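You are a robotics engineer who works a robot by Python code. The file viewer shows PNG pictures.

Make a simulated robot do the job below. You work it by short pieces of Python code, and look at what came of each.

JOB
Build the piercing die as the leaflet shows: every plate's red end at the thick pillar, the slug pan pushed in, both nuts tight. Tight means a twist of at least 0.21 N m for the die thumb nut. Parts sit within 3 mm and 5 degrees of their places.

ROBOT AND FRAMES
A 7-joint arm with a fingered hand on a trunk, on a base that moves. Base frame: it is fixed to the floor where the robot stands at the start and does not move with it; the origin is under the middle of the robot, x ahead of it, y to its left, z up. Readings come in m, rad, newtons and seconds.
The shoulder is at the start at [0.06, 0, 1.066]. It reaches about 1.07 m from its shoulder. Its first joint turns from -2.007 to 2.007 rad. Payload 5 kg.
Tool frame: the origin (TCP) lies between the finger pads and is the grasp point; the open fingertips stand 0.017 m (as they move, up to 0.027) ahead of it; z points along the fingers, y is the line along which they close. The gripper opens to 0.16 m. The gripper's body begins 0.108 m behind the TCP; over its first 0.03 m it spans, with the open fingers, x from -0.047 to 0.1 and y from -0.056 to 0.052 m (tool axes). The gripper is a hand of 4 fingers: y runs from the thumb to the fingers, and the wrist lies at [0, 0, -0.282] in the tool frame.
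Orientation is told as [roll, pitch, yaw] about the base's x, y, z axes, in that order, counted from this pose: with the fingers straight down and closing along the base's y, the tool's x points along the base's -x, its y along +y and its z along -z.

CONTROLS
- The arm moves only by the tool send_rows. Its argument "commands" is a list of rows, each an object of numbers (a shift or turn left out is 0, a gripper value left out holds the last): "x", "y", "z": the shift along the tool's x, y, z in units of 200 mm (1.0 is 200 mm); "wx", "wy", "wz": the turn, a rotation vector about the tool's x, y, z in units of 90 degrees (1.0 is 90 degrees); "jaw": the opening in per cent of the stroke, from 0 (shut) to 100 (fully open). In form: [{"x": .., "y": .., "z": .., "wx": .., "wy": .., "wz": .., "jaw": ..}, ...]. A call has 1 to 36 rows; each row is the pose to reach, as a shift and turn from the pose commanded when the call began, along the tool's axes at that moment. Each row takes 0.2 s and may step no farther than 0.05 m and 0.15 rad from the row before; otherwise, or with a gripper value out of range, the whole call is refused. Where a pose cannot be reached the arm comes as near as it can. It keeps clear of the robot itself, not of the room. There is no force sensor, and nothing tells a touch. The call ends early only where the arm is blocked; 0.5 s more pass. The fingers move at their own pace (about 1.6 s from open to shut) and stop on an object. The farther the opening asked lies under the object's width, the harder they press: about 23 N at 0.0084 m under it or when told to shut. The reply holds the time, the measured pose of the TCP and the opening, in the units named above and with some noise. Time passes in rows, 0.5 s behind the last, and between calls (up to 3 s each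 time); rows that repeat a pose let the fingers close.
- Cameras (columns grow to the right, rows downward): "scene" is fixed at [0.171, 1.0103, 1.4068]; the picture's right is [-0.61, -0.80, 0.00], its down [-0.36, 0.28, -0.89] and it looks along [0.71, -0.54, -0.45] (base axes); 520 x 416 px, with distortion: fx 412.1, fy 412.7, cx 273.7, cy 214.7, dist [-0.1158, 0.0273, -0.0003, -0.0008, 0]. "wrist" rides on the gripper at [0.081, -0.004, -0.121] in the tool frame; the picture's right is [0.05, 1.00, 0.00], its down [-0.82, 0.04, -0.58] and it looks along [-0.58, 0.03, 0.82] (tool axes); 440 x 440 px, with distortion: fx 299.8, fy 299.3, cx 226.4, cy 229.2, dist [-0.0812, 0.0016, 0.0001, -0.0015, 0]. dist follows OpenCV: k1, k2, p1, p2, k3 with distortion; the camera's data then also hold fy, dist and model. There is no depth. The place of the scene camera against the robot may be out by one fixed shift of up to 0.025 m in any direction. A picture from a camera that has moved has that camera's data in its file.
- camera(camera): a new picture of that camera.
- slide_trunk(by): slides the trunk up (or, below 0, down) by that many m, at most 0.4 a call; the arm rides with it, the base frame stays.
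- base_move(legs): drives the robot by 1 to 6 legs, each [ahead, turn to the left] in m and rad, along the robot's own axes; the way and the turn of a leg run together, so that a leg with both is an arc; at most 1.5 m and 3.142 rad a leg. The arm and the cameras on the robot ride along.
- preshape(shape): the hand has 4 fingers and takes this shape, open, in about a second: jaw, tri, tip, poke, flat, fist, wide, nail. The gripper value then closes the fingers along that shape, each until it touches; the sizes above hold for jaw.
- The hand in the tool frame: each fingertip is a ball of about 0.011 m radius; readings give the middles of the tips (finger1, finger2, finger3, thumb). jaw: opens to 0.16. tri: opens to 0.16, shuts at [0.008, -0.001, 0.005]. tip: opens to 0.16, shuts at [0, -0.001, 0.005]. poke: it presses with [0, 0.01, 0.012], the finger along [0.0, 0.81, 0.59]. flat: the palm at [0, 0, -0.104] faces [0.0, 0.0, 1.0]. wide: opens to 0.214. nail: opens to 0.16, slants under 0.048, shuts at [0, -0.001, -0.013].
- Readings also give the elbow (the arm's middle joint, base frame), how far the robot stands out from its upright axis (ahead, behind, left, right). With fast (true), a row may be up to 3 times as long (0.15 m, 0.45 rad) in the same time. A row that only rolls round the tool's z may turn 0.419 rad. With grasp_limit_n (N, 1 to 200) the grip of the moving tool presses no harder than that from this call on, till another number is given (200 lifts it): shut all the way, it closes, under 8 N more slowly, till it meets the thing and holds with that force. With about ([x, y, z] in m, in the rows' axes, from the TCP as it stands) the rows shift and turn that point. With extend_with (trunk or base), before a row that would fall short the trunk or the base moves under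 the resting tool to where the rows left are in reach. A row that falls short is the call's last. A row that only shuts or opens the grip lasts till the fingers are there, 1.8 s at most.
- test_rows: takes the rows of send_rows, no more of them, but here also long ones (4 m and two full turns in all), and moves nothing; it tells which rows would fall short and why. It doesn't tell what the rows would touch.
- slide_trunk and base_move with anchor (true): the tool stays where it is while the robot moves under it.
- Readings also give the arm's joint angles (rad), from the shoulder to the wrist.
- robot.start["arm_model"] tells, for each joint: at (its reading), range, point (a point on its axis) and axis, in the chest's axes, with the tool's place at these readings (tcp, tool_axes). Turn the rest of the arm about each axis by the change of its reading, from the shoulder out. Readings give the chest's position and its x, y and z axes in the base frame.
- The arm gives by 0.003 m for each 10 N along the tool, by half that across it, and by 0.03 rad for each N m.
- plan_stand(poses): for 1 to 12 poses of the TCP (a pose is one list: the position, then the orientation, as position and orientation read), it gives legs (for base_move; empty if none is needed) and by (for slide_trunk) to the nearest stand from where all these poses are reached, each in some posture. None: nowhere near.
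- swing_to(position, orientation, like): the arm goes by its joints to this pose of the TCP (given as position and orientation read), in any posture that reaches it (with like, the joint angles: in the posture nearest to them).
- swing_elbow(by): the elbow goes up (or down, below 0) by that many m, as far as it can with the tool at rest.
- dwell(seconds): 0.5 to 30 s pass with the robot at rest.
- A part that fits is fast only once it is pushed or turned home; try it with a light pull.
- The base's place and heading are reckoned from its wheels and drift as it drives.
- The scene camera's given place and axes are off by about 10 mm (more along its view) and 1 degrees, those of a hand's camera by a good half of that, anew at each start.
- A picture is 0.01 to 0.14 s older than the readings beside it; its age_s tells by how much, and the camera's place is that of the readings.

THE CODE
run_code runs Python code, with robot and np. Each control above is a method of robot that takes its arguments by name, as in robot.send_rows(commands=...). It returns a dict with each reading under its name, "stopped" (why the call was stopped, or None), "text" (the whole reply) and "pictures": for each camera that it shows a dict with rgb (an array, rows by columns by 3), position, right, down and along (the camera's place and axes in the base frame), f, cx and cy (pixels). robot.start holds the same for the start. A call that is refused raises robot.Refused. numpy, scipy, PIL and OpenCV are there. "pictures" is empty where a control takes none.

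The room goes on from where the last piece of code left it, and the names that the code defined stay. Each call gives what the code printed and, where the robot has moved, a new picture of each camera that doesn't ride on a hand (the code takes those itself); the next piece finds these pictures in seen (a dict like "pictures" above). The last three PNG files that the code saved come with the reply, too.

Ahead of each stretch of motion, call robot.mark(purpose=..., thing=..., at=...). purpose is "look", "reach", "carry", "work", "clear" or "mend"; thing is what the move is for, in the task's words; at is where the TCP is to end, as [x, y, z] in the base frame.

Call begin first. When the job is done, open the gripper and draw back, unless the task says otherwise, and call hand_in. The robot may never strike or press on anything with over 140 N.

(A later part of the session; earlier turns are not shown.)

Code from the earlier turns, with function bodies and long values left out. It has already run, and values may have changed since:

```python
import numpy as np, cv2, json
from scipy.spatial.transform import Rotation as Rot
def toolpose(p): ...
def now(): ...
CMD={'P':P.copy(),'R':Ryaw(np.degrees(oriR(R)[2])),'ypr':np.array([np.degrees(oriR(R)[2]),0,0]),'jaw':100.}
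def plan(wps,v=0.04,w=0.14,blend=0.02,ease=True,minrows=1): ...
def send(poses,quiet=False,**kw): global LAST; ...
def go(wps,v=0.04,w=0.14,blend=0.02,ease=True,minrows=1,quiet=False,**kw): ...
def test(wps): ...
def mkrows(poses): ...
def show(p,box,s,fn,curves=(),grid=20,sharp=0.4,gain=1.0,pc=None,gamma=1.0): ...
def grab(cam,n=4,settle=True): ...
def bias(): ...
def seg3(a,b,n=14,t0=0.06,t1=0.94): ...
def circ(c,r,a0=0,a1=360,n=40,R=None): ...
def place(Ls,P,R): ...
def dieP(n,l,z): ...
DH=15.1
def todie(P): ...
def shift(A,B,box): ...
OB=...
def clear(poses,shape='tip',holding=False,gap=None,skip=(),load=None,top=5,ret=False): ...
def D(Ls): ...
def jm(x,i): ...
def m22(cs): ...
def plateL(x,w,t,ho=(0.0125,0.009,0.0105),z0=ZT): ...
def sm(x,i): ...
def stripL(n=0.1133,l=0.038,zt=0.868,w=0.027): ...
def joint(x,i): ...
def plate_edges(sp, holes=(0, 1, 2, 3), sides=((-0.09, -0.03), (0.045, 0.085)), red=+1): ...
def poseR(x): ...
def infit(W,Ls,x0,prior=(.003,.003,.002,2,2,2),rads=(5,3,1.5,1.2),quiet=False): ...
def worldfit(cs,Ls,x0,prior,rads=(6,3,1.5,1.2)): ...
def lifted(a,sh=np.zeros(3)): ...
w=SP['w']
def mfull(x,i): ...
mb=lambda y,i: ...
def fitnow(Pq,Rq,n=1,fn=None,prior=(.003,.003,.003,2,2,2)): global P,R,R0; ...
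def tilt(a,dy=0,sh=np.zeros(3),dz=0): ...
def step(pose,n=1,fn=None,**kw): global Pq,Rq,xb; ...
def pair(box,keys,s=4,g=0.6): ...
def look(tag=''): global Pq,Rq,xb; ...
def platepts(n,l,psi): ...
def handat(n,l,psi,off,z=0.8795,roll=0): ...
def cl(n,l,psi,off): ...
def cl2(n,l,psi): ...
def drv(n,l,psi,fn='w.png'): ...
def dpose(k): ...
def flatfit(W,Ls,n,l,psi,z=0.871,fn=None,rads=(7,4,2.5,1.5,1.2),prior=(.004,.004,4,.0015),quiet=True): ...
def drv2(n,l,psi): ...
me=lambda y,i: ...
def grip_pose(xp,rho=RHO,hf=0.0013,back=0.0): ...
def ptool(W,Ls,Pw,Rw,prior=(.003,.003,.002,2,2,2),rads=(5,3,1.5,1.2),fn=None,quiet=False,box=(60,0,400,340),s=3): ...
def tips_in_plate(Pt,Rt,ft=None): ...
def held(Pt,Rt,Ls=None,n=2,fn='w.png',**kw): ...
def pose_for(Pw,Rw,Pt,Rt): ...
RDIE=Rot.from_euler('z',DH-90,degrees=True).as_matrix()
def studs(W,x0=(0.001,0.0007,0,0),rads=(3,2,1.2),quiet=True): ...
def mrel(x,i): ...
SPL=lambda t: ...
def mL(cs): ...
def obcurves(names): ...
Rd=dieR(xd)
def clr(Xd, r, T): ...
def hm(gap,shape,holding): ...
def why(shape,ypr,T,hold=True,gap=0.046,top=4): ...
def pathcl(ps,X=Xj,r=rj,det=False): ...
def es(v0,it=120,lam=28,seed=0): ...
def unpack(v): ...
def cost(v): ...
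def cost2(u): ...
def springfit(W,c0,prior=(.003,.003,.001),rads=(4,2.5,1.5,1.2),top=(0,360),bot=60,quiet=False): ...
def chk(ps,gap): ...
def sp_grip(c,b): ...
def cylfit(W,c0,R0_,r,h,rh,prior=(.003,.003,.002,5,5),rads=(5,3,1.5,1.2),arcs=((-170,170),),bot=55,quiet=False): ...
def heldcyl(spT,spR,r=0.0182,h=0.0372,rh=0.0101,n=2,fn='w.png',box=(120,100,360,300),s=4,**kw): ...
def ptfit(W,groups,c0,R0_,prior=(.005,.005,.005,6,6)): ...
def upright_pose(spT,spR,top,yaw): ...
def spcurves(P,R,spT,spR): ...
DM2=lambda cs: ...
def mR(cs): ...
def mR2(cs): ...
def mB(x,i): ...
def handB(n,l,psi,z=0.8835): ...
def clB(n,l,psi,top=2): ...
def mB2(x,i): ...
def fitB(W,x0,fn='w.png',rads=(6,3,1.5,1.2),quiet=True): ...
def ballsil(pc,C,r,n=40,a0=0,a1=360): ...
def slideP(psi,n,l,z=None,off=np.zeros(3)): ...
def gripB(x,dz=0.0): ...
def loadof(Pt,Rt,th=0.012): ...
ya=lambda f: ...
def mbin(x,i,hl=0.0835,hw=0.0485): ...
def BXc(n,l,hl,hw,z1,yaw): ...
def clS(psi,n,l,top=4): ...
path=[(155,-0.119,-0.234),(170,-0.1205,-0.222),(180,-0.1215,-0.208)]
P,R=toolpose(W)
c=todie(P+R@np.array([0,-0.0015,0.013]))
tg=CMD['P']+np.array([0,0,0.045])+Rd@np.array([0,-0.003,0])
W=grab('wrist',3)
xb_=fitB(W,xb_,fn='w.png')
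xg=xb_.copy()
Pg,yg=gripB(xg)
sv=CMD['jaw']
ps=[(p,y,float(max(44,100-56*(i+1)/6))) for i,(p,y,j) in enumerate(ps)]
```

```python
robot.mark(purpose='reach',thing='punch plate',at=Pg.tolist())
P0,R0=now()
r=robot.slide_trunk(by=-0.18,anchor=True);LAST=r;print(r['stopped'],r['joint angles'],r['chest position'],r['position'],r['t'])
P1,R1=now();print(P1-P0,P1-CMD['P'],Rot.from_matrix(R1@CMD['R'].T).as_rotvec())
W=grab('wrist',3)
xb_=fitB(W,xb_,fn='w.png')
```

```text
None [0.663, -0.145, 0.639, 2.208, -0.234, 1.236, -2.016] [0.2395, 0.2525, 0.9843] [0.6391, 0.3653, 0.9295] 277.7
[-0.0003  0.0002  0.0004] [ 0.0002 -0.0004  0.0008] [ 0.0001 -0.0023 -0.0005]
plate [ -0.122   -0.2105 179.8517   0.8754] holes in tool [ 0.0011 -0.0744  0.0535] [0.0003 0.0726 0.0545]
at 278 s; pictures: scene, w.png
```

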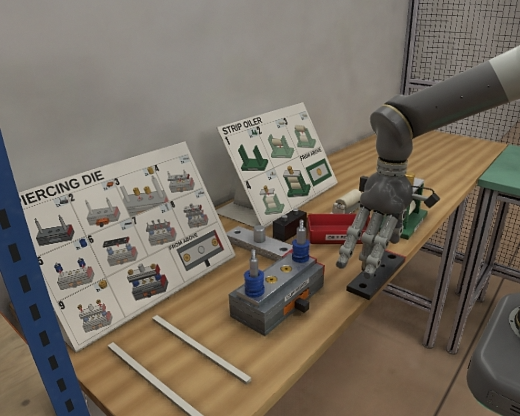

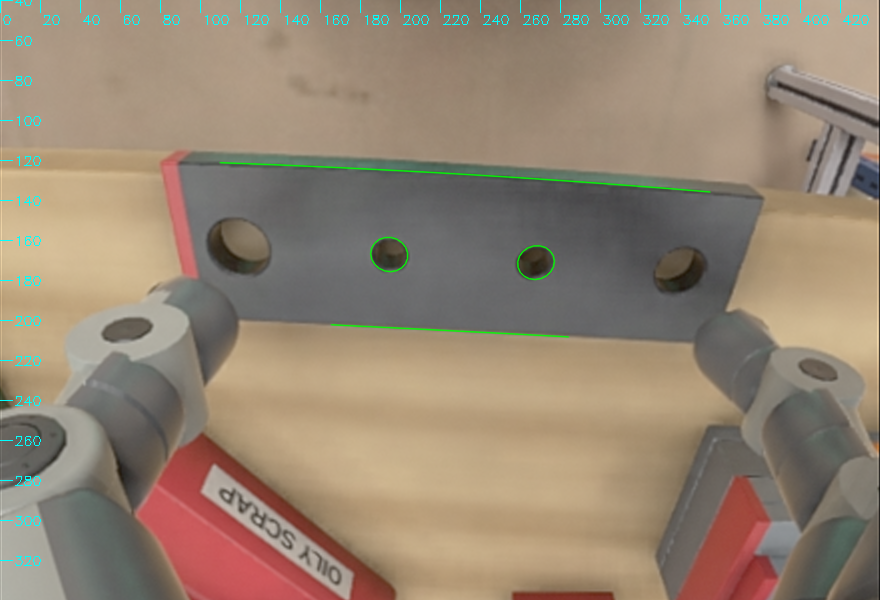

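```python
xg=xb_.copy();xg[2]-=180;xg[3]=0.873
Pg,yg=gripB(xg);Pg[2]-=0.001;print(todie(Pg),yg)
sv=CMD['jaw'];CMD['jaw']=100
ps=plan([(Pg+[0,0,0.048],yg,45),(Pg+[0,0,0.026],yg,45)],v=0.016,w=0.14,blend=0.01)
CMD['jaw']=sv
ps=[(p,y,float(max(44,100-56*(i+1)/6))) for i,(p,y,j) in enumerate(ps)]
clear(ps,'jaw')
t=robot.test_rows(commands=mkrows(ps+[(Pg,yg,44)]))['text'];print(t)
if t.startswith('every'):
    r=robot.preshape(shape='jaw');LAST=r;CMD['jaw']=100
    send(ps)
    W=grab('wrist',4)
    LB2=[seg3([-0.085,-w,0],[0.085,-w,0],24),seg3([-0.085,w,0],[0.085,w,0],24),circ([0.0239,0,0],0.006,n=20),circ([-0.0239,0,0],0.006,n=20),circ([0.0735,0,0],0.0105,n=24),circ([-0.0735,0,0],0.009,n=28),seg3([-0.0938,-0.022,0],[-0.0938,0.022,0],8)]
    Pw=dieP(xb_[0],xb_[1],0.873);Rw=Rot.from_euler('z',DH+90+xb_[2],degrees=True).as_matrix()
    Pw,Rw,Pt,Rt=ptool(W,LB2,Pw,Rw,prior=(.003,.003,.003,0.5,0.5,2),fn='w.png',box=(100,0,440,380),s=2.5)
    print(np.round(todie(Pw),4),np.degrees(Rw[:,2]@Rd)[:2],np.degrees(np.arctan2(*(Rd.T@Rw[:,0])[1::-1])),tips_in_plate(Pt,Rt))
```

```text
[-0.1223 -0.2105  0.8693] [-75.0483   0.      14.3   ]
clear: [('black', 8, 'thumb', 13), ('bench', 22, 'thumb', 13), ('die', 40, 'f3', 0), ('strip', 57, 'f3', 0), ('spring2', 72, 'f3', 1)] rows 14
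every row is in reach
fingertips at the last pose, as now bent (base frame): [[0.744, 0.425, 0.915], [0.706, 0.383, 0.881], [0.76, 0.367, 0.915], [0.571, 0.347, 0.848]]
t 281.8 cmd [0.6372 0.3659 0.8953] [-75.0483   0.      14.3   ] | err mm [-0.3 -0.5  0. ] rot mrad [-1.1 -0.6 -0.1] gap 0.0695
   q [0.62, -0.298, 0.565, 2.447, 0.049, 0.831, -0.463] tips [[0.0299, 0.0455, 0.0054], [-0.0007, 0.0463, 0.0063], [-0.0303, 0.0453, 0.0056], [-0.0007, -0.0481, 0.0043]] read-cam [ 2.1 -0.3  2.6]
fit [ 0.0012  0.0013  0.0003 -0.0646  0.6633  0.3772] sd [0.     0.     0.0001 0.246  0.0905 0.037 ]
  med res px [(23, -0.39), (24, -0.01), (18, 0.1), (19, -0.09), (21, -0.03), (28, -0.38), None]
[-0.1205 -0.2095  0.8733] [ 0.0673 -0.6631] -89.77109144659003 [[-28.6  43.4  27.7]
 [  2.   44.2  27.4]
 [ 31.6  42.8  28.2]
 [  1.7 -47.8   5.9]]
at 282 s; pictures: scene, w.png
```

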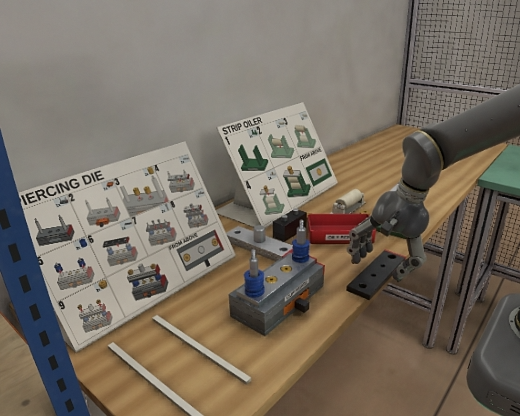

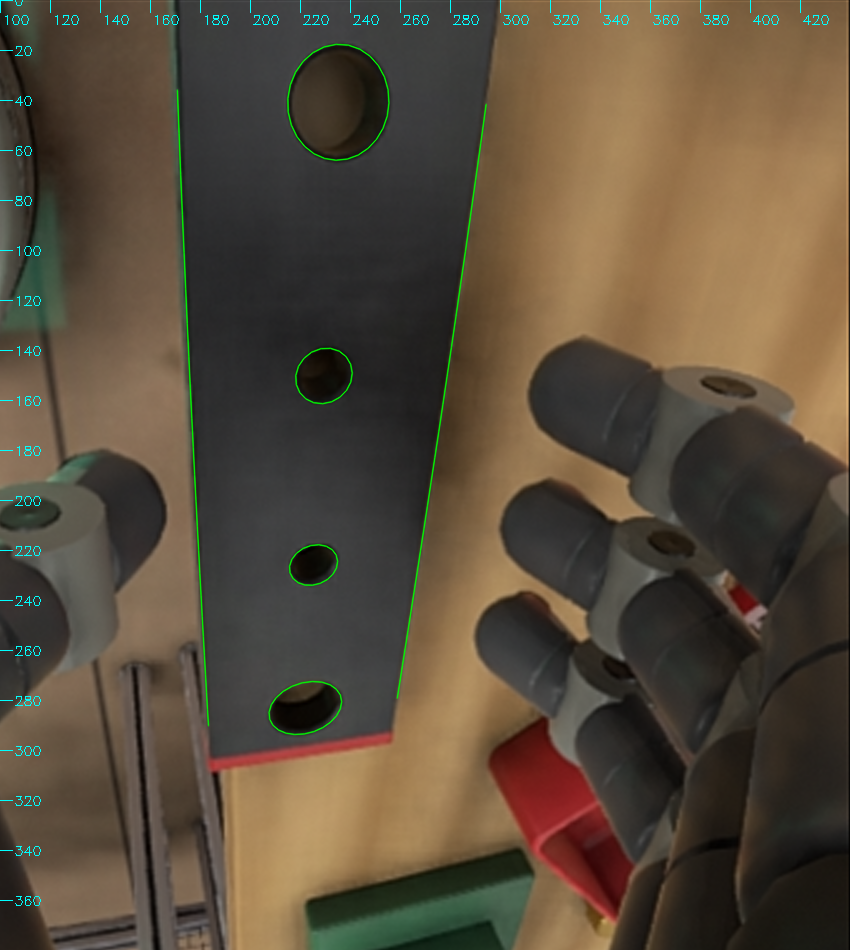

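```python
tg=CMD['P']+np.array([0,0,-0.0260])+Rd@np.array([0.0016,0.0022,0])
robot.mark(purpose='reach',thing='punch plate',at=tg.tolist())
go([(tg,CMD['ypr']+[0.3,0,0],None)],v=0.009)
W=grab('wrist',4)
Pw,Rw,Pt,Rt=ptool(W,LB2,Pw,Rw,prior=(.003,.003,.003,0.5,0.5,2),fn='w.png',box=(100,0,440,380),s=2.5)
print(np.round(todie(Pw),4),np.degrees(Rw[:,2]@Rd)[:2],np.degrees(np.arctan2(*(Rd.T@Rw[:,0])[1::-1])),tips_in_plate(Pt,Rt))
```

```text
t 283.1 cmd [0.6382 0.3684 0.8693] [-74.7483   0.      14.3   ] | err mm [ 1.5 -1.7 -1. ] rot mrad [-0.7 -0.5 -5.1] gap 0.0695
   q [0.627, -0.236, 0.602, 2.482, 0.058, 0.719, -0.401] tips [[0.0299, 0.0455, 0.0054], [-0.0007, 0.0463, 0.0063], [-0.0303, 0.0453, 0.0056], [-0.0007, -0.0481, 0.0043]] read-cam [0.6 0.5 0.6]
fit [ 0.0013 -0.0008 -0.0003 -0.0959 -0.2387 -0.059 ] sd [0.     0.     0.0001 0.1972 0.0732 0.0318]
  med res px [(24, -0.28), (24, -0.01), (18, 0.11), (18, -0.19), (21, -0.17), (23, -0.19), None]
[-0.1194 -0.2106  0.8731] [ 0.1625 -0.424 ] -89.82980942284185 [[-29.9  45.3   1.1]
 [  0.7  46.2   0.7]
 [ 30.3  44.9   1.4]
 [  0.4 -45.7 -21. ]]
at 283 s; pictures: scene, w.png
```

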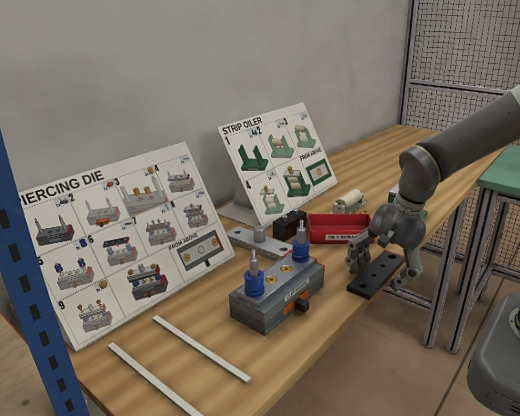

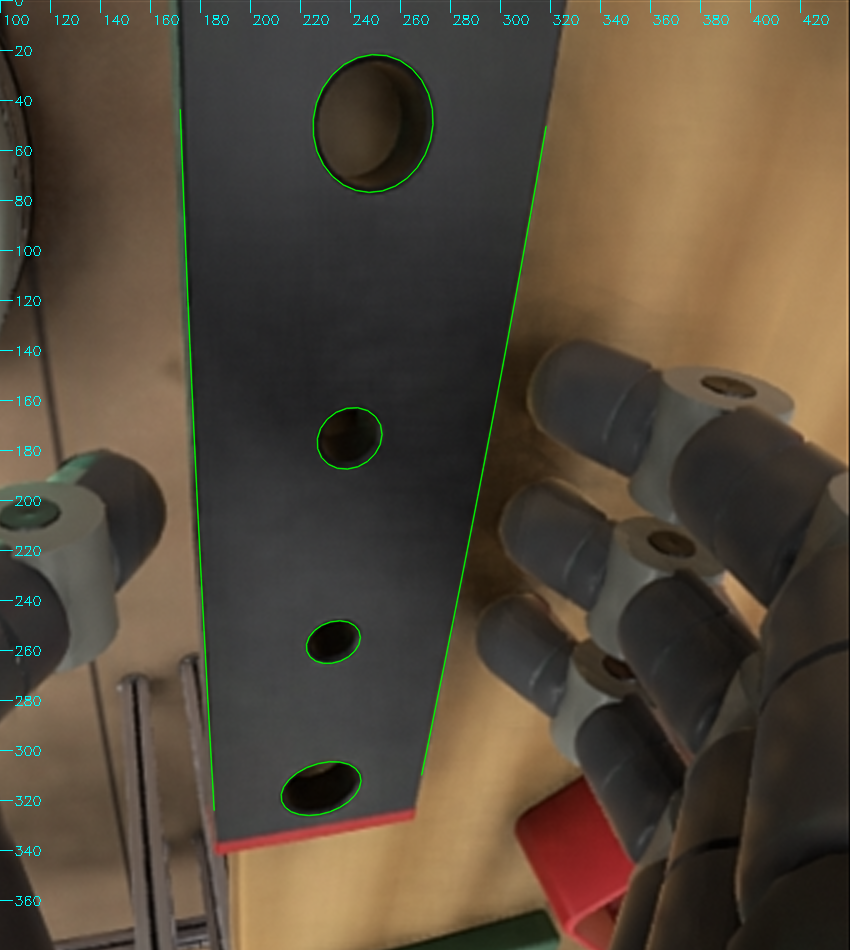

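```python
tg=CMD['P']+[0,0,0.0006]
send([(tg,CMD['ypr'].copy(),0)]*4)
W,Pw,Rw,Pt,Rt=held(Pt,Rt,LB2,box=(100,0,440,380),s=2.5)
```

```text
t 285.4 cmd [0.6382 0.3684 0.8699] [-74.7483   0.      14.3   ] | err mm [-0.1  0.  -0.4] rot mrad [-0.5 -4.  -4.4] gap 0.0517
   q [0.623, -0.243, 0.6, 2.487, 0.066, 0.712, -0.401] tips [[0.0301, 0.0361, 0.0059], [-0.0003, 0.0362, 0.0051], [-0.0305, 0.0356, 0.0056], [0.0005, -0.0384, 0.0043]] read-cam [ 1.6 -2.1 -0.4]
fit [ 0.0007 -0.0007  0.0004 -0.3663 -0.001  -0.0303] sd [0.     0.     0.0001 0.2191 0.0754 0.0337]
  med res px [(24, -0.3), (22, -0.05), (19, 0.07), (17, -0.03), (21, -0.2), (28, -0.45), None]
world [-0.1201 -0.2093  0.8747] tilt deg [ 0.34 -0.38] tips [[-31.0, 35.9, -1.9], [-0.6, 35.6, -0.9], [29.6, 35.0, -1.3], [-1.6, -36.7, -19.2]]
at 285 s; pictures: scene, w.png
```

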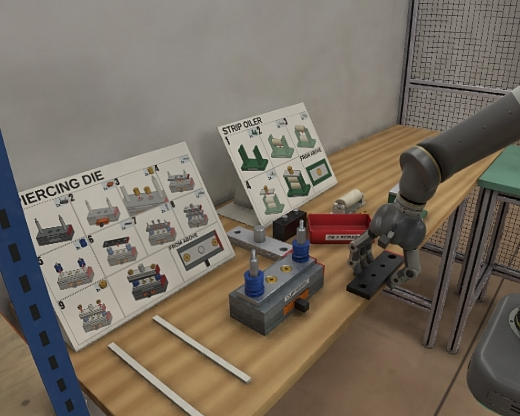

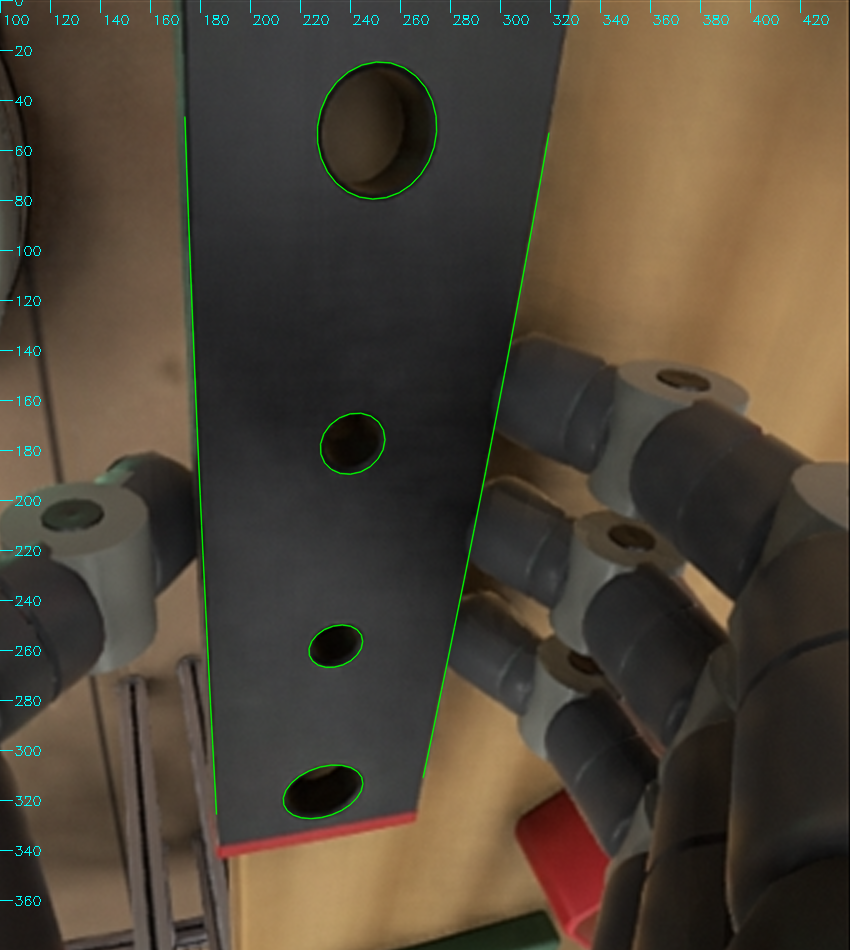

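```python
def plan_s(wps,v=0.02,a=0.004,wr=5.0,blend=0.02):
    """trapezoid speed profile; v, a per row; wr = rad per m equivalence"""
    fine=plan(wps,v=0.0005,w=0.0005*wr,blend=blend,ease=False)
    N=len(fine);L=N*0.0005
    for n in range(1,200):
        sp=np.minimum(v,a*np.minimum(np.arange(1,n+1),np.arange(n,0,-1)))
        if sp.sum()>=L: break
    s=np.cumsum(sp)/sp.sum()*N
    A=np.array([np.r_[CMD['P'],CMD['ypr'],CMD['jaw']]]+[np.r_[p,y,j] for p,y,j in fine])
    O=np.stack([np.interp(s,np.arange(N+1),A[:,k]) for k in range(7)],1)
    return [(o[:3],o[3:6],float(np.clip(o[6],0,100))) for o in O]
robot.mark(purpose='carry',thing='punch plate',at=dieP(0,0,0.972).tolist())
send(plan_s([(CMD['P']+[0,0,0.015],None,None)],v=0.005,a=0.0017))
W,Pw,Rw,Pt,Rt=held(Pt,Rt,LB2,box=(100,0,440,380),s=2.5,prior=(.003,.003,.004,4,3,2),rads=(7,5,3,1.5,1.2))
```

```text
t 287.3 cmd [0.6382 0.3684 0.8849] [-74.7483   0.      14.3   ] | err mm [-0.9  0.4 -0.9] rot mrad [-1.2 -0.2 -5.1] gap 0.0512
   q [0.613, -0.272, 0.581, 2.461, 0.052, 0.784, -0.428] tips [[0.0301, 0.0361, 0.0059], [-0.0003, 0.0362, 0.0051], [-0.0305, 0.0356, 0.0056], [0.0005, -0.0384, 0.0043]] read-cam [ 1.6 -2.  -0. ]
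fit [-0.0003 -0.0001 -0.0003  0.0243  0.1731  0.013 ] sd [0.     0.     0.0001 0.2336 0.0819 0.0337]
  med res px [(24, -0.22), (24, -0.05), (18, 0.1), (19, -0.08), (21, -0.19), (28, -0.4), None]
world [-0.121  -0.2088  0.889 ] tilt deg [ 0.53 -0.57] tips [[-31.0, 36.2, -1.8], [-0.6, 35.9, -0.6], [29.6, 35.3, -0.9], [-1.6, -36.4, -18.9]]
at 287 s; pictures: scene, w.png
```

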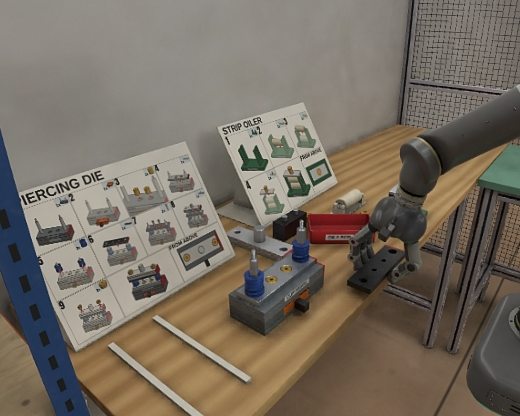

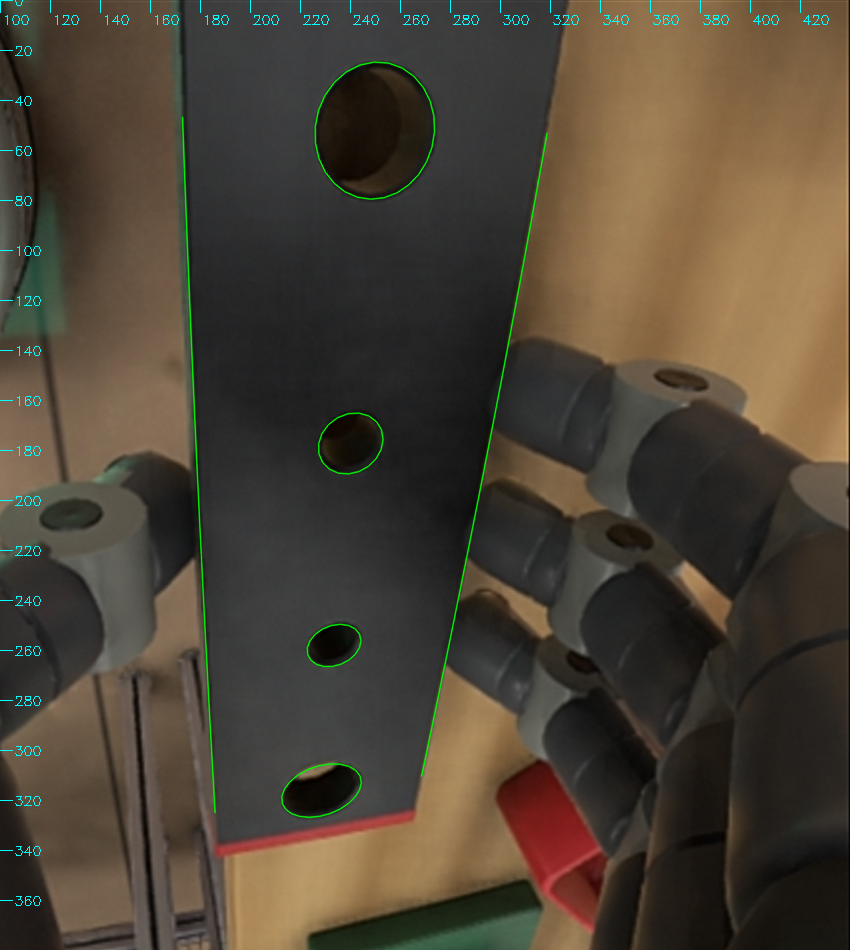

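```python
Ph,yh=pose_for(dieP(0.001,0.0007,1.040),RDIE,Pt,Rt);print(todie(Ph),yh)
p1=dieP(-0.094,-0.150,0.935)
ps=plan_s([(dieP(-0.108,-0.195,0.905),None,None),(p1,None,None)],v=0.016,a=0.0035,blend=0.015)
clear(ps,'jaw',gap=0.051,skip=('black',),load=loadof(Pt,Rt,0.014),top=5)
t=robot.test_rows(commands=mkrows(ps))['text'];print(t)
if t.startswith('every'):
    send(ps)
    W,Pw,Rw,Pt,Rt=held(Pt,Rt,LB2,box=(100,0,440,380),s=2.5,prior=(.003,.003,.004,4,3,2),rads=(7,5,3,1.5,1.2))
```

```text
[0.0006 0.0018 1.035 ] [-75.1983   0.6433  14.825 ]
clear: [('bench', 9, 'thumb', 0), ('die', 23, 'f1', 8), ('strip', 30, 'f1', 8), ('spring2', 36, 'f1', 8), ('pilR', 44, 'f1', 8)] rows 9
every row is in reach
fingertips at the last pose, as now bent (base frame): [[0.677, 0.47, 0.939], [0.685, 0.441, 0.939], [0.693, 0.412, 0.939], [0.615, 0.422, 0.922]]
t 289.6 cmd [0.6487 0.4316 0.935 ] [-74.7483   0.      14.3   ] | err mm [-1.2  0.8 -0.3] rot mrad [-1.2  0.1 -6.8] gap 0.0512
   q [0.588, -0.281, 0.705, 2.299, -0.042, 0.955, -0.271] tips [[0.0301, 0.0361, 0.0059], [-0.0003, 0.0362, 0.0051], [-0.0305, 0.0356, 0.0056], [0.0005, -0.0384, 0.0043]] read-cam [ 1.3 -0.4  0.2]
fit [ 0.0005 -0.     -0.0004 -1.1011 -0.2089 -0.1881] sd [0.     0.     0.0001 0.2603 0.0757 0.0367]
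  med res px [(21, 0.13), (22, 0.07), (18, -0.06), (18, -0.16), (21, -0.11), (28, 0.0), None]
world [-0.094  -0.1502  0.9393] tilt deg [ 1.65 -0.37] tips [[-31.3, 35.6, -0.6], [-0.9, 35.4, 0.4], [29.3, 34.9, 0.0], [-1.7, -36.6, -19.3]]
at 290 s; pictures: scene, w.png
```

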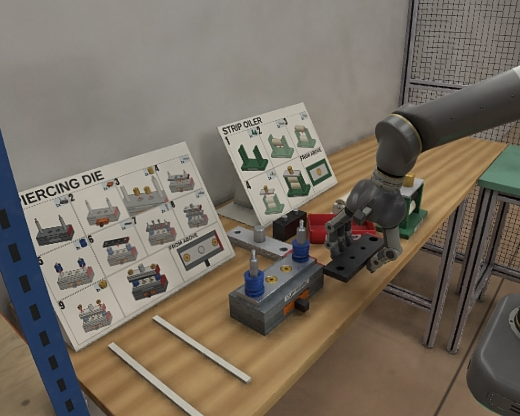

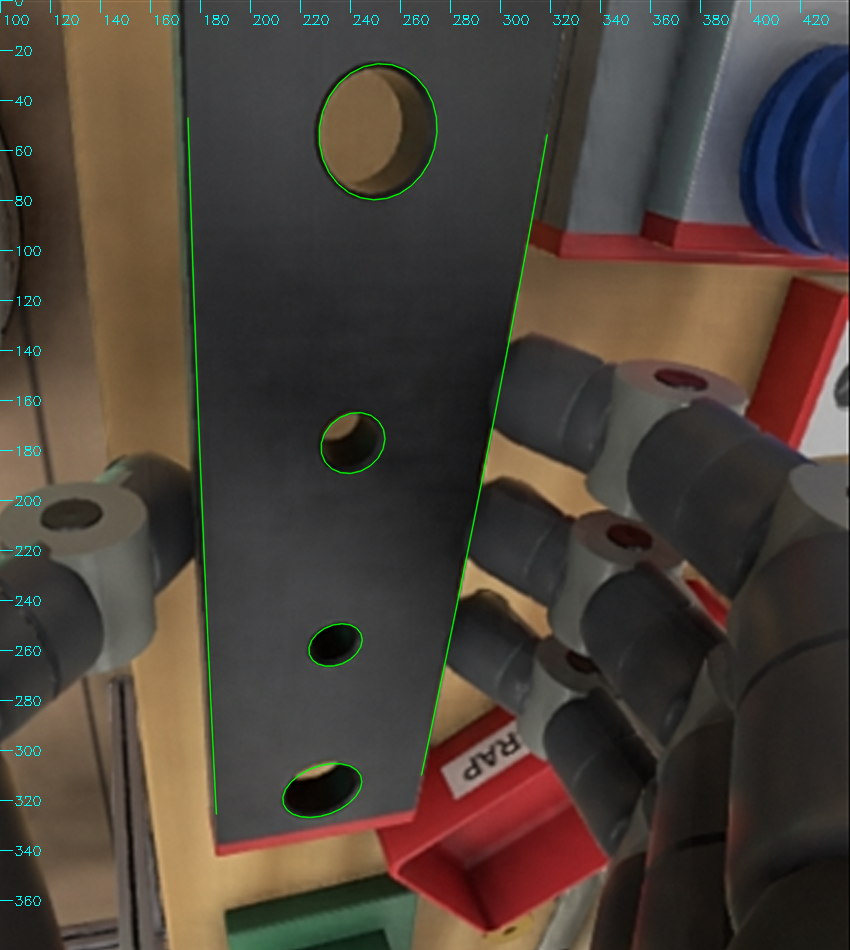

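```python
WA=grab('wrist',8,False)
a=show(WA,(160,10,340,340),4,'w.png',[],gamma=0.5)
P,R=toolpose(WA)
for nm,Ls in(('all',LB2),('noleft',LB2[1:]),('holes',LB2[2:6])):
    q=ptool(WA,Ls,Pw,Rw,prior=(.003,.003,.004,4,3,2),rads=(2,1.5,1.2),quiet=True)
    print(nm,np.round(np.degrees(q[1][:,2]@Rd)[:2],2),tips_in_plate(q[2],q[3]).tolist())
```

```text
all [ 1.52 -0.35] [[-31.4, 35.6, -0.6], [-1.0, 35.4, 0.4], [29.2, 34.9, -0.0], [-1.8, -36.6, -19.1]]
noleft [ 1.36 -0.31] [[-31.4, 35.5, -0.6], [-1.0, 35.4, 0.4], [29.2, 34.9, -0.1], [-1.8, -36.7, -19.0]]
holes [ 1.91 -0.36] [[-31.4, 35.6, -0.3], [-1.0, 35.4, 0.7], [29.2, 34.9, 0.3], [-1.7, -36.5, -19.4]]
at 290 s; pictures: w.png
```

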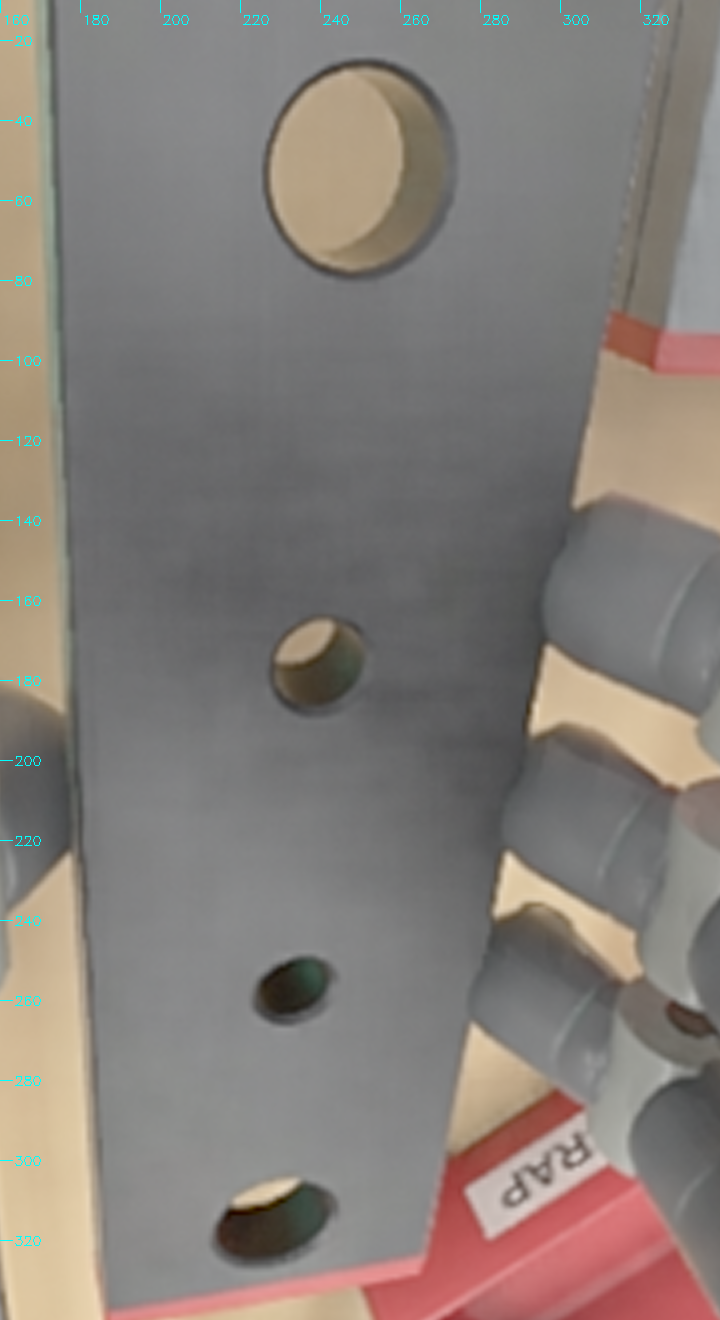

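```python
def same(A,B):
    return [shift(A,B,b)[0].tolist() for b in((222,20,280,86),(222,158,260,195),(208,300,252,332),(280,172,300,196))]
p2=dieP(-0.078,-0.095,1.005)
ps=plan_s([(p2,None,None)],v=0.016,a=0.0035,blend=0.015)
clear(ps,'jaw',gap=0.051,skip=('black',),load=loadof(Pt,Rt,0.014),top=5)
t=robot.test_rows(commands=mkrows(ps))['text'];print(t)
if t.startswith('every'):
    send(ps)
    W,Pw,Rw,Pt,Rt=held(Pt,Rt,LB2,n=4,box=(100,0,440,380),s=2.5,prior=(.003,.003,.004,4,3,2),rads=(7,5,3,1.5,1.2))
    print(same(WA,W))
```

```text
clear: [('pilR', 13, 'f1', 7), ('die', 24, 'f1', 0), ('spring2', 25, 'f1', 4), ('strip', 29, 'f1', 1), ('bench', 52, 'thumb', 0)] rows 10
every row is in reach
fingertips at the last pose, as now bent (base frame): [[0.678, 0.527, 1.009], [0.686, 0.498, 1.008], [0.694, 0.469, 1.008], [0.617, 0.479, 0.992]]
t 292.1 cmd [0.6499 0.4889 1.005 ] [-74.7483   0.      14.3   ] | err mm [ 0.4 -0.1 -0.7] rot mrad [-1.8  2.  -3.5] gap 0.0511
   q [0.476, -0.262, 0.714, 2.1, -0.187, 1.175, -0.152] tips [[0.0301, 0.0361, 0.0059], [-0.0003, 0.0362, 0.0051], [-0.0305, 0.0356, 0.0056], [0.0005, -0.0384, 0.0043]] read-cam [ 1.1 -0.4  0.5]
fit [-0.0004  0.0001  0.0004  0.3641  0.3353  0.3342] sd [0.     0.     0.0001 0.2311 0.0864 0.0446]
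  med res px [(22, 0.27), (22, -0.07), (18, 0.07), (18, -0.06), (21, -0.17), (28, -0.44), None]
world [-0.0771 -0.0963  1.0093] tilt deg [ 1.4 -0.7] tips [[-30.9, 36.2, -1.4], [-0.5, 35.8, -0.2], [29.7, 35.1, -0.5], [-1.6, -36.3, -19.5]]
[[0.67, 0.16], [-0.23, 0.16], [0.0, -0.79], [0.07, -0.14]]
at 292 s; pictures: scene, w.png
```

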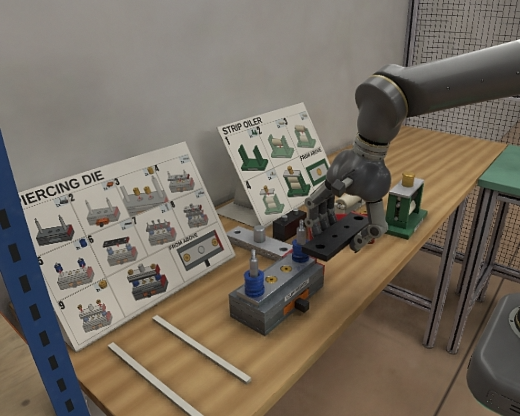

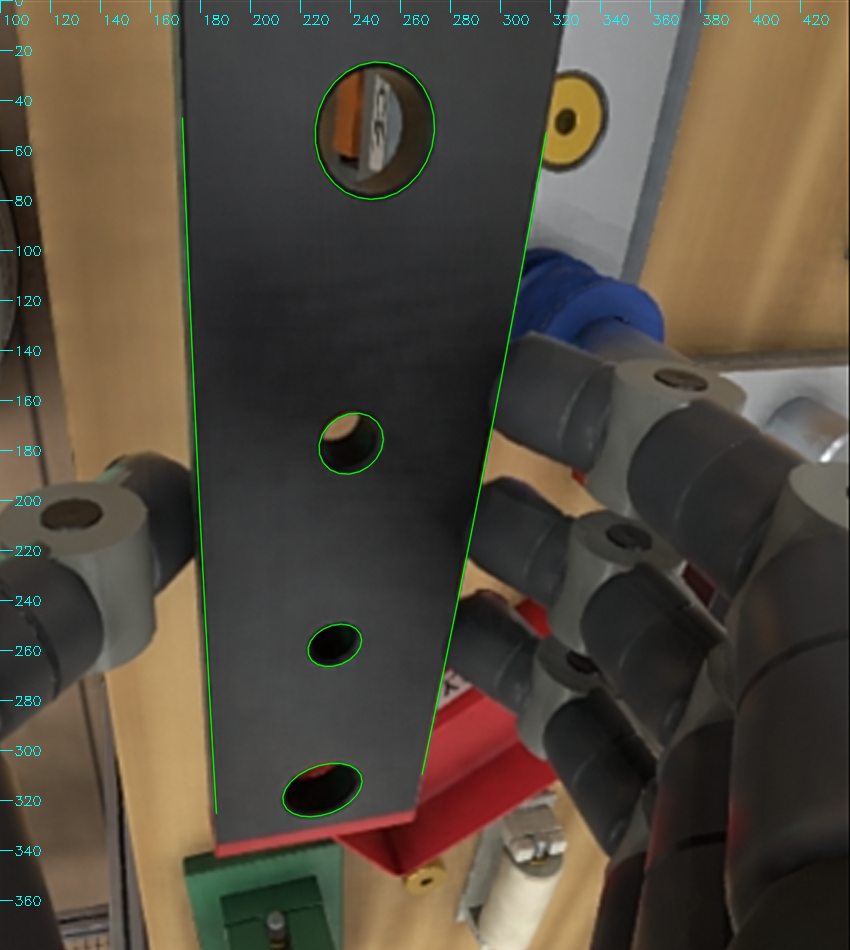

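```python
Ph,yh=pose_for(dieP(0.001,0.0008,1.039),RDIE,Pt,Rt);yh[2]-=0.4;yh[1]-=0.15;print(todie(Ph),yh)
ps=plan_s([(dieP(-0.062,-0.045,1.046),None,None),(dieP(-0.01,-0.003,1.046),yh,None),(Ph,yh,None)],v=0.016,a=0.0035,blend=0.02)
clear(ps,'jaw',gap=0.051,skip=('black',),load=loadof(Pt,Rt,0.014),top=5)
t=robot.test_rows(commands=mkrows(ps))['text'];print(t)
if t.startswith('every'):
    send(ps)
    W,Pw,Rw,Pt,Rt=held(Pt,Rt,LB2,n=4,box=(100,0,440,380),s=2.5,prior=(.003,.003,.004,4,3,2),rads=(7,5,3,1.5,1.2))
    xs,cs=studs(W);print(xs)
    show(W,(160,0,340,350),3.5,'w.png',place(LB2,Pw,Rw)+cs,gamma=0.7)
```

```text
[0.0006 0.0018 1.034 ] [-75.3479   0.6204  15.1643]
clear: [('pilR', 8, 'load', 12), ('pilL', 9, 'load', 12), ('spring2', 42, 'f1', 0), ('spring1', 62, 'load', 12), ('strip', 75, 'f2', 0)] rows 13
every row is in reach
fingertips at the last pose, as now bent (base frame): [[0.729, 0.64, 1.038], [0.737, 0.611, 1.038], [0.744, 0.582, 1.038], [0.667, 0.593, 1.021]]
t 295.7 cmd [0.7005 0.6029 1.034 ] [-75.3479   0.6204  15.1643] | err mm [ 0.8 -1.7 -2.1] rot mrad [ 1.6 -1.6  2.1] gap 0.0511
   q [0.382, 0.124, 0.969, 1.754, -0.646, 1.304, 0.297] tips [[0.0301, 0.0361, 0.0059], [-0.0003, 0.0362, 0.0051], [-0.0305, 0.0356, 0.0056], [0.0005, -0.0384, 0.0043]] read-cam [1.6 0.1 1.2]
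fit [ 0.0004 -0.0001 -0.0004 -0.9235 -0.3084 -0.3446] sd [0.     0.     0.0001 0.2291 0.0756 0.039 ]
  med res px [(20, -0.06), (21, -0.04), (17, -0.02), (19, -0.14), (22, -0.11), (26, -0.04), None]
world [ 0.0017 -0.0012  1.0364] tilt deg [1.21 0.09] tips [[-31.3, 35.6, -0.3], [-0.9, 35.5, 0.8], [29.3, 35.0, 0.4], [-1.7, -36.3, -19.6]]
[0.0016 0.0002 0.0001 0.0001]
at 296 s; pictures: scene, w.png
```

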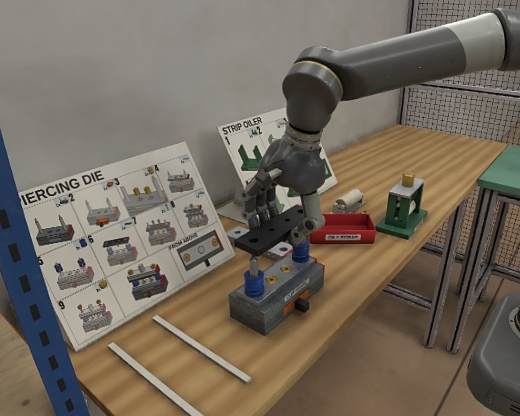

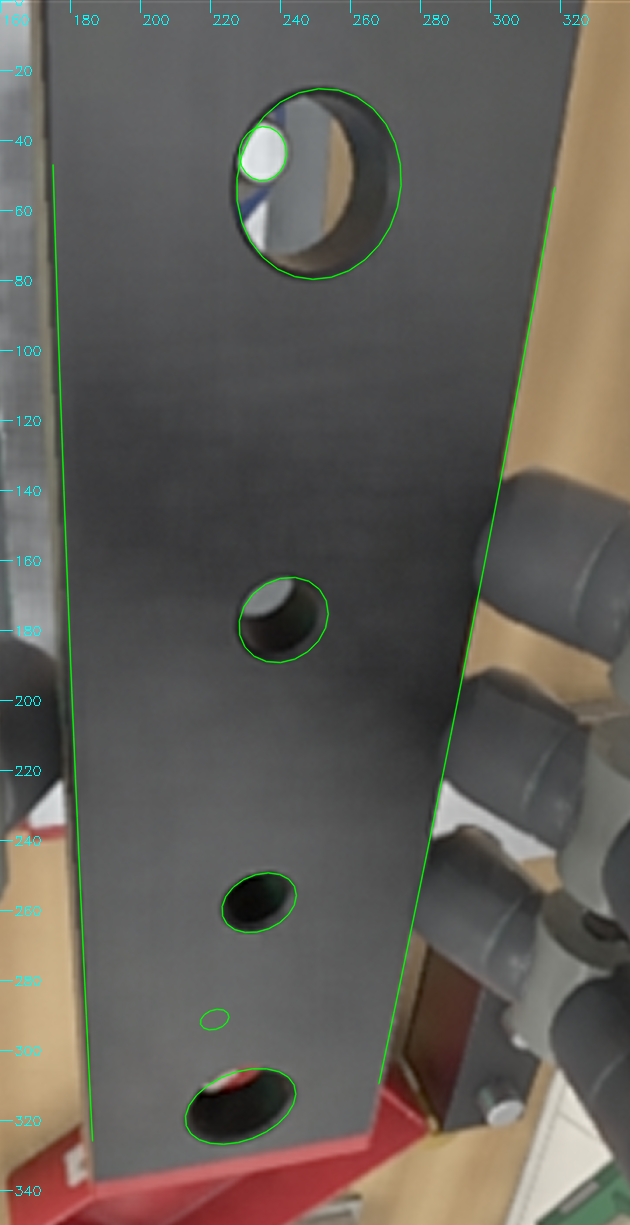

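```python
def holes(Pw,Rw,th=0.013): return np.round([todie(Pw+Rw@np.array([s*0.0735,0,-z])) for s in(1,-1) for z in(0,th)],4)
print(holes(Pw,Rw))
b=bias()
Ph,yh=pose_for(dieP(0.0015,0.0003,1.0135),RDIE,Pt,Rt);print(todie(Ph),yh,b)
yh[2]-=0.3
tg=Ph-0.6*b
send(plan_s([(tg,yh,None)],v=0.007,a=0.0025))
W,Pw,Rw,Pt,Rt=held(Pt,Rt,LB2,n=4,fn=None,prior=(.003,.003,.004,4,3,2),rads=(3,1.5,1.2))
xs,cs=studs(W,xs);print(xs);print(holes(Pw,Rw))
show(W,(160,0,340,350),3.5,'w.png',place(LB2,Pw,Rw)+cs,gamma=0.7)
```

```text
[[ 0.0014 -0.0747  1.0365]
 [ 0.0012 -0.0747  1.0236]
 [ 0.002   0.0723  1.0363]
 [ 0.0017  0.0723  1.0233]]
[0.0008 0.0015 1.0089] [-75.0107   0.4603  16.4873] [ 0.0008 -0.0017 -0.0021]
t 297.2 cmd [0.7003 0.6036 1.0102] [-75.0107   0.4603  16.1873] | err mm [ 0.   1.4 -0.2] rot mrad [-3.1  4.2 -4.5] gap 0.0511
   q [0.365, 0.138, 0.963, 1.806, -0.653, 1.229, 0.361] tips [[0.0301, 0.0361, 0.0059], [-0.0003, 0.0362, 0.0051], [-0.0305, 0.0356, 0.0056], [0.0005, -0.0384, 0.0043]] read-cam [ 0.2 -1.6  0.5]
fit [-0.0004  0.      0.0003  1.1428  0.2109  0.2752] sd [0.0001 0.     0.0001 0.2335 0.0842 0.039 ]
  med res px [(22, -0.29), (23, -0.08), (18, 0.14), (18, -0.05), (21, -0.19), (28, -0.41), None]
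world [0.0013 0.0029 1.0149] tilt deg [-0.57 -0.11] tips [[-31.0, 36.2, -1.4], [-0.6, 35.8, -0.3], [29.6, 35.2, -0.5], [-1.6, -36.3, -19.2]]
[0.0012 0.0016 0.0003 0.0016]
[[ 0.0013 -0.0706  1.0147]
 [ 0.0015 -0.0706  1.0017]
 [ 0.0013  0.0764  1.015 ]
 [ 0.0014  0.0764  1.002 ]]
at 297 s; pictures: scene, w.png
```

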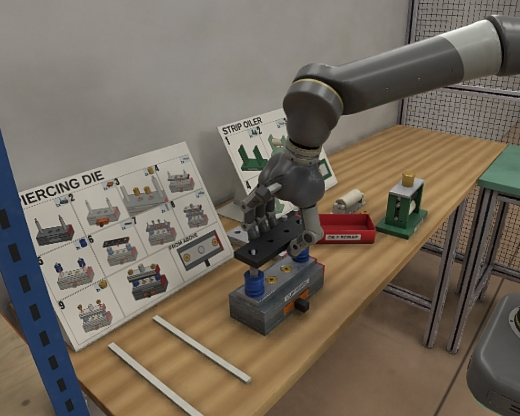

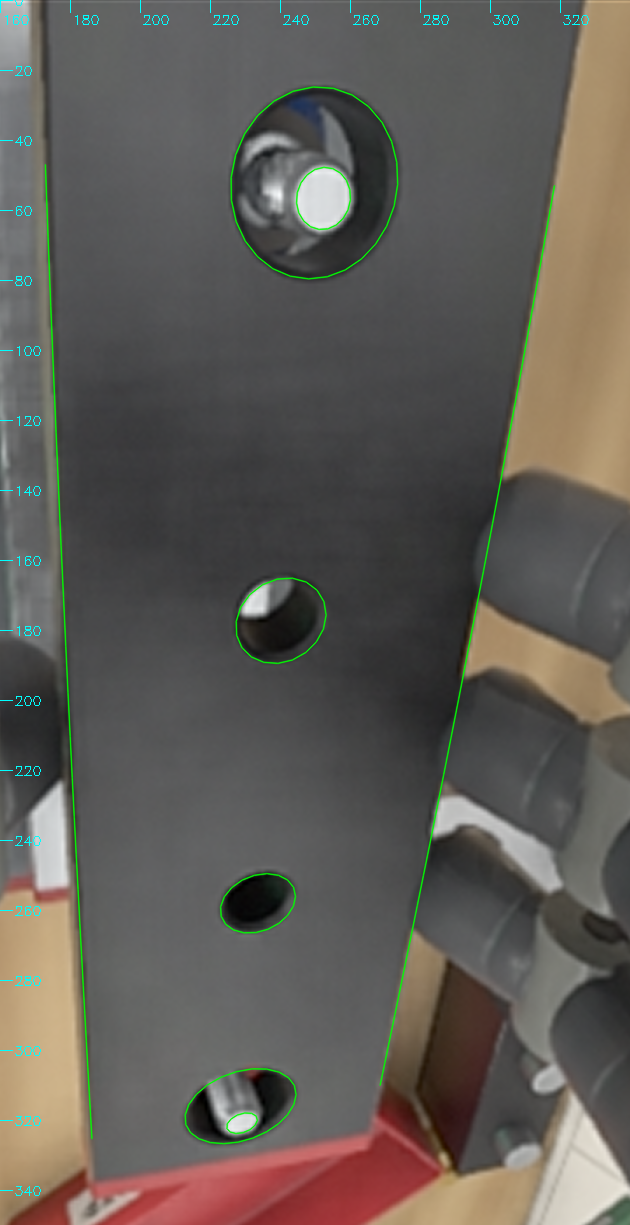

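```python
t1=CMD['P']+Rd@np.array([0,-0.0012,-0.002]);t2=t1+[0,0,-0.020]
send(plan_s([(t1,None,None),(t2,None,None)],v=0.005,a=0.002,blend=0.001))
W,Pw,Rw,Pt,Rt=held(Pt,Rt,LB2,n=4,fn=None,prior=(.003,.003,.006,4,3,2),rads=(5,3,1.5,1.2))
xs,cs=studs(W,xs);print(xs);print(holes(Pw,Rw))
show(W,(160,0,340,380),3.2,'w.png',place(LB2,Pw,Rw)+cs,gamma=0.7)
```

```text
t 298.9 cmd [0.7006 0.6025 0.9882] [-75.0107   0.4603  16.1873] | err mm [-0.3  1.5 -1.4] rot mrad [-1.9  4.2 -3.6] gap 0.0511
   q [0.356, 0.155, 0.953, 1.852, -0.656, 1.164, 0.407] tips [[0.0301, 0.0361, 0.0059], [-0.0003, 0.0362, 0.0051], [-0.0305, 0.0356, 0.0056], [-0.0003, -0.0393, 0.0038]] read-cam [ 1.  -2.8  2.2]
fit [-0.0001  0.0001 -0.0001 -0.2211  0.4071  0.1375] sd [0.     0.     0.0001 0.2297 0.0934 0.0476]
  med res px [(23, -0.1), (22, -0.04), (19, 0.01), (19, 0.03), (19, 0.15), (22, -0.08), None]
world [0.0009 0.0019 0.9916] tilt deg [-0.36 -0.58] tips [[-30.8, 36.3, -1.4], [-0.4, 35.9, -0.1], [29.8, 35.2, -0.1], [-0.7, -37.1, -19.1]]
[0.0013 0.0017 0.0002 0.0011]
[[ 0.0012 -0.0716  0.9909]
 [ 0.0012 -0.0714  0.9779]
 [ 0.0006  0.0754  0.9924]
 [ 0.0007  0.0756  0.9794]]
at 299 s; pictures: scene, w.png
```

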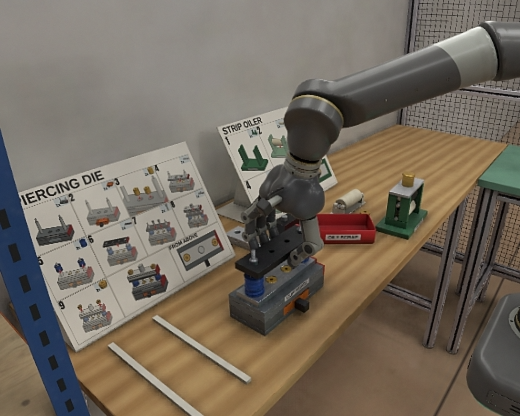

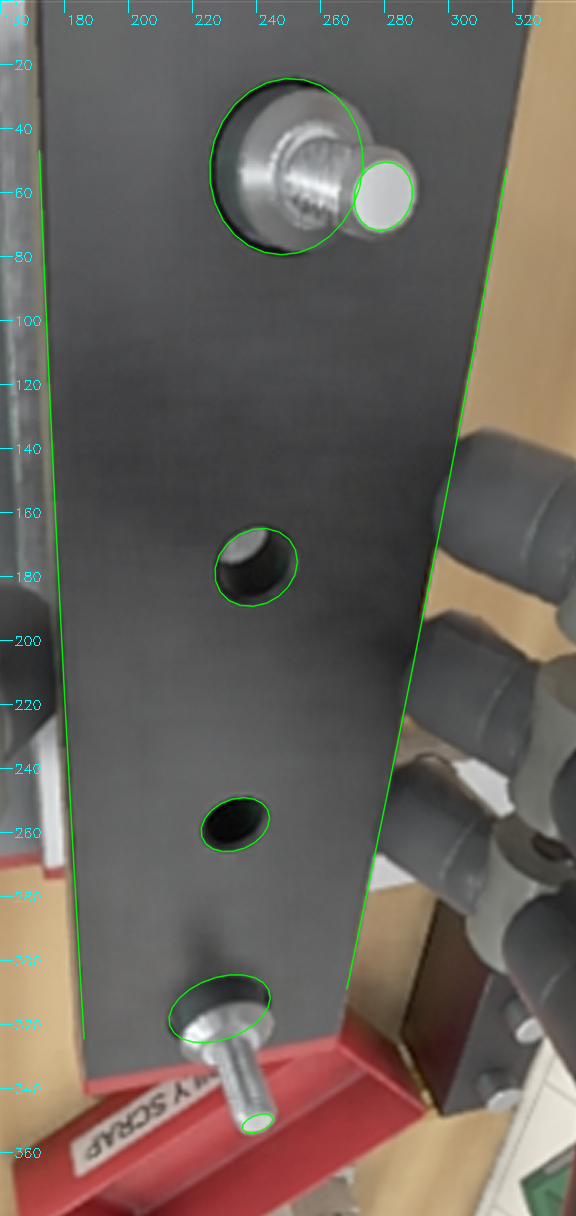

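```python
send(plan_s([(CMD['P']+[0,0,-0.0168],None,None)],v=0.006,a=0.0025))
W,Pw,Rw,Pt,Rt=held(Pt,Rt,LB2,n=4,fn=None,prior=(.003,.003,.006,4,3,2),rads=(5,3,1.5,1.2))
print(holes(Pw,Rw))
S=grab('scene',6);show(S,(220,215,340,335),7,'s.png',gamma=0.7)
```

```text
t 300.1 cmd [0.7006 0.6025 0.9714] [-75.0107   0.4603  16.1873] | err mm [-0.7  0.1  2.9] rot mrad [-2.5  4.2 -2.2] gap 0.051
   q [0.344, 0.171, 0.946, 1.873, -0.667, 1.129, 0.44] tips [[0.0301, 0.0361, 0.0059], [-0.0003, 0.0362, 0.0051], [-0.0305, 0.0356, 0.0056], [-0.0003, -0.0393, 0.0038]] read-cam [1.6 0.1 0.4]
fit [-0.0003 -0.0001  0.0002  0.3799 -0.264  -0.2319] sd [0.     0.     0.0001 0.2394 0.0844 0.0414]
  med res px [(22, -0.25), (23, -0.01), (19, 0.07), (17, -0.16), (19, -0.27), (23, 0.09), None]
world [-0.0002  0.0007  0.9793] tilt deg [-0.73 -0.28] tips [[-31.0, 36.5, -1.7], [-0.6, 36.3, -0.5], [29.6, 35.7, -0.7], [-0.7, -36.9, -19.0]]
[[-0.0001 -0.0728  0.979 ]
 [ 0.0001 -0.0728  0.966 ]
 [-0.0002  0.0742  0.9797]
 [-0.0001  0.0742  0.9667]]
at 300 s; pictures: scene, s.png
```

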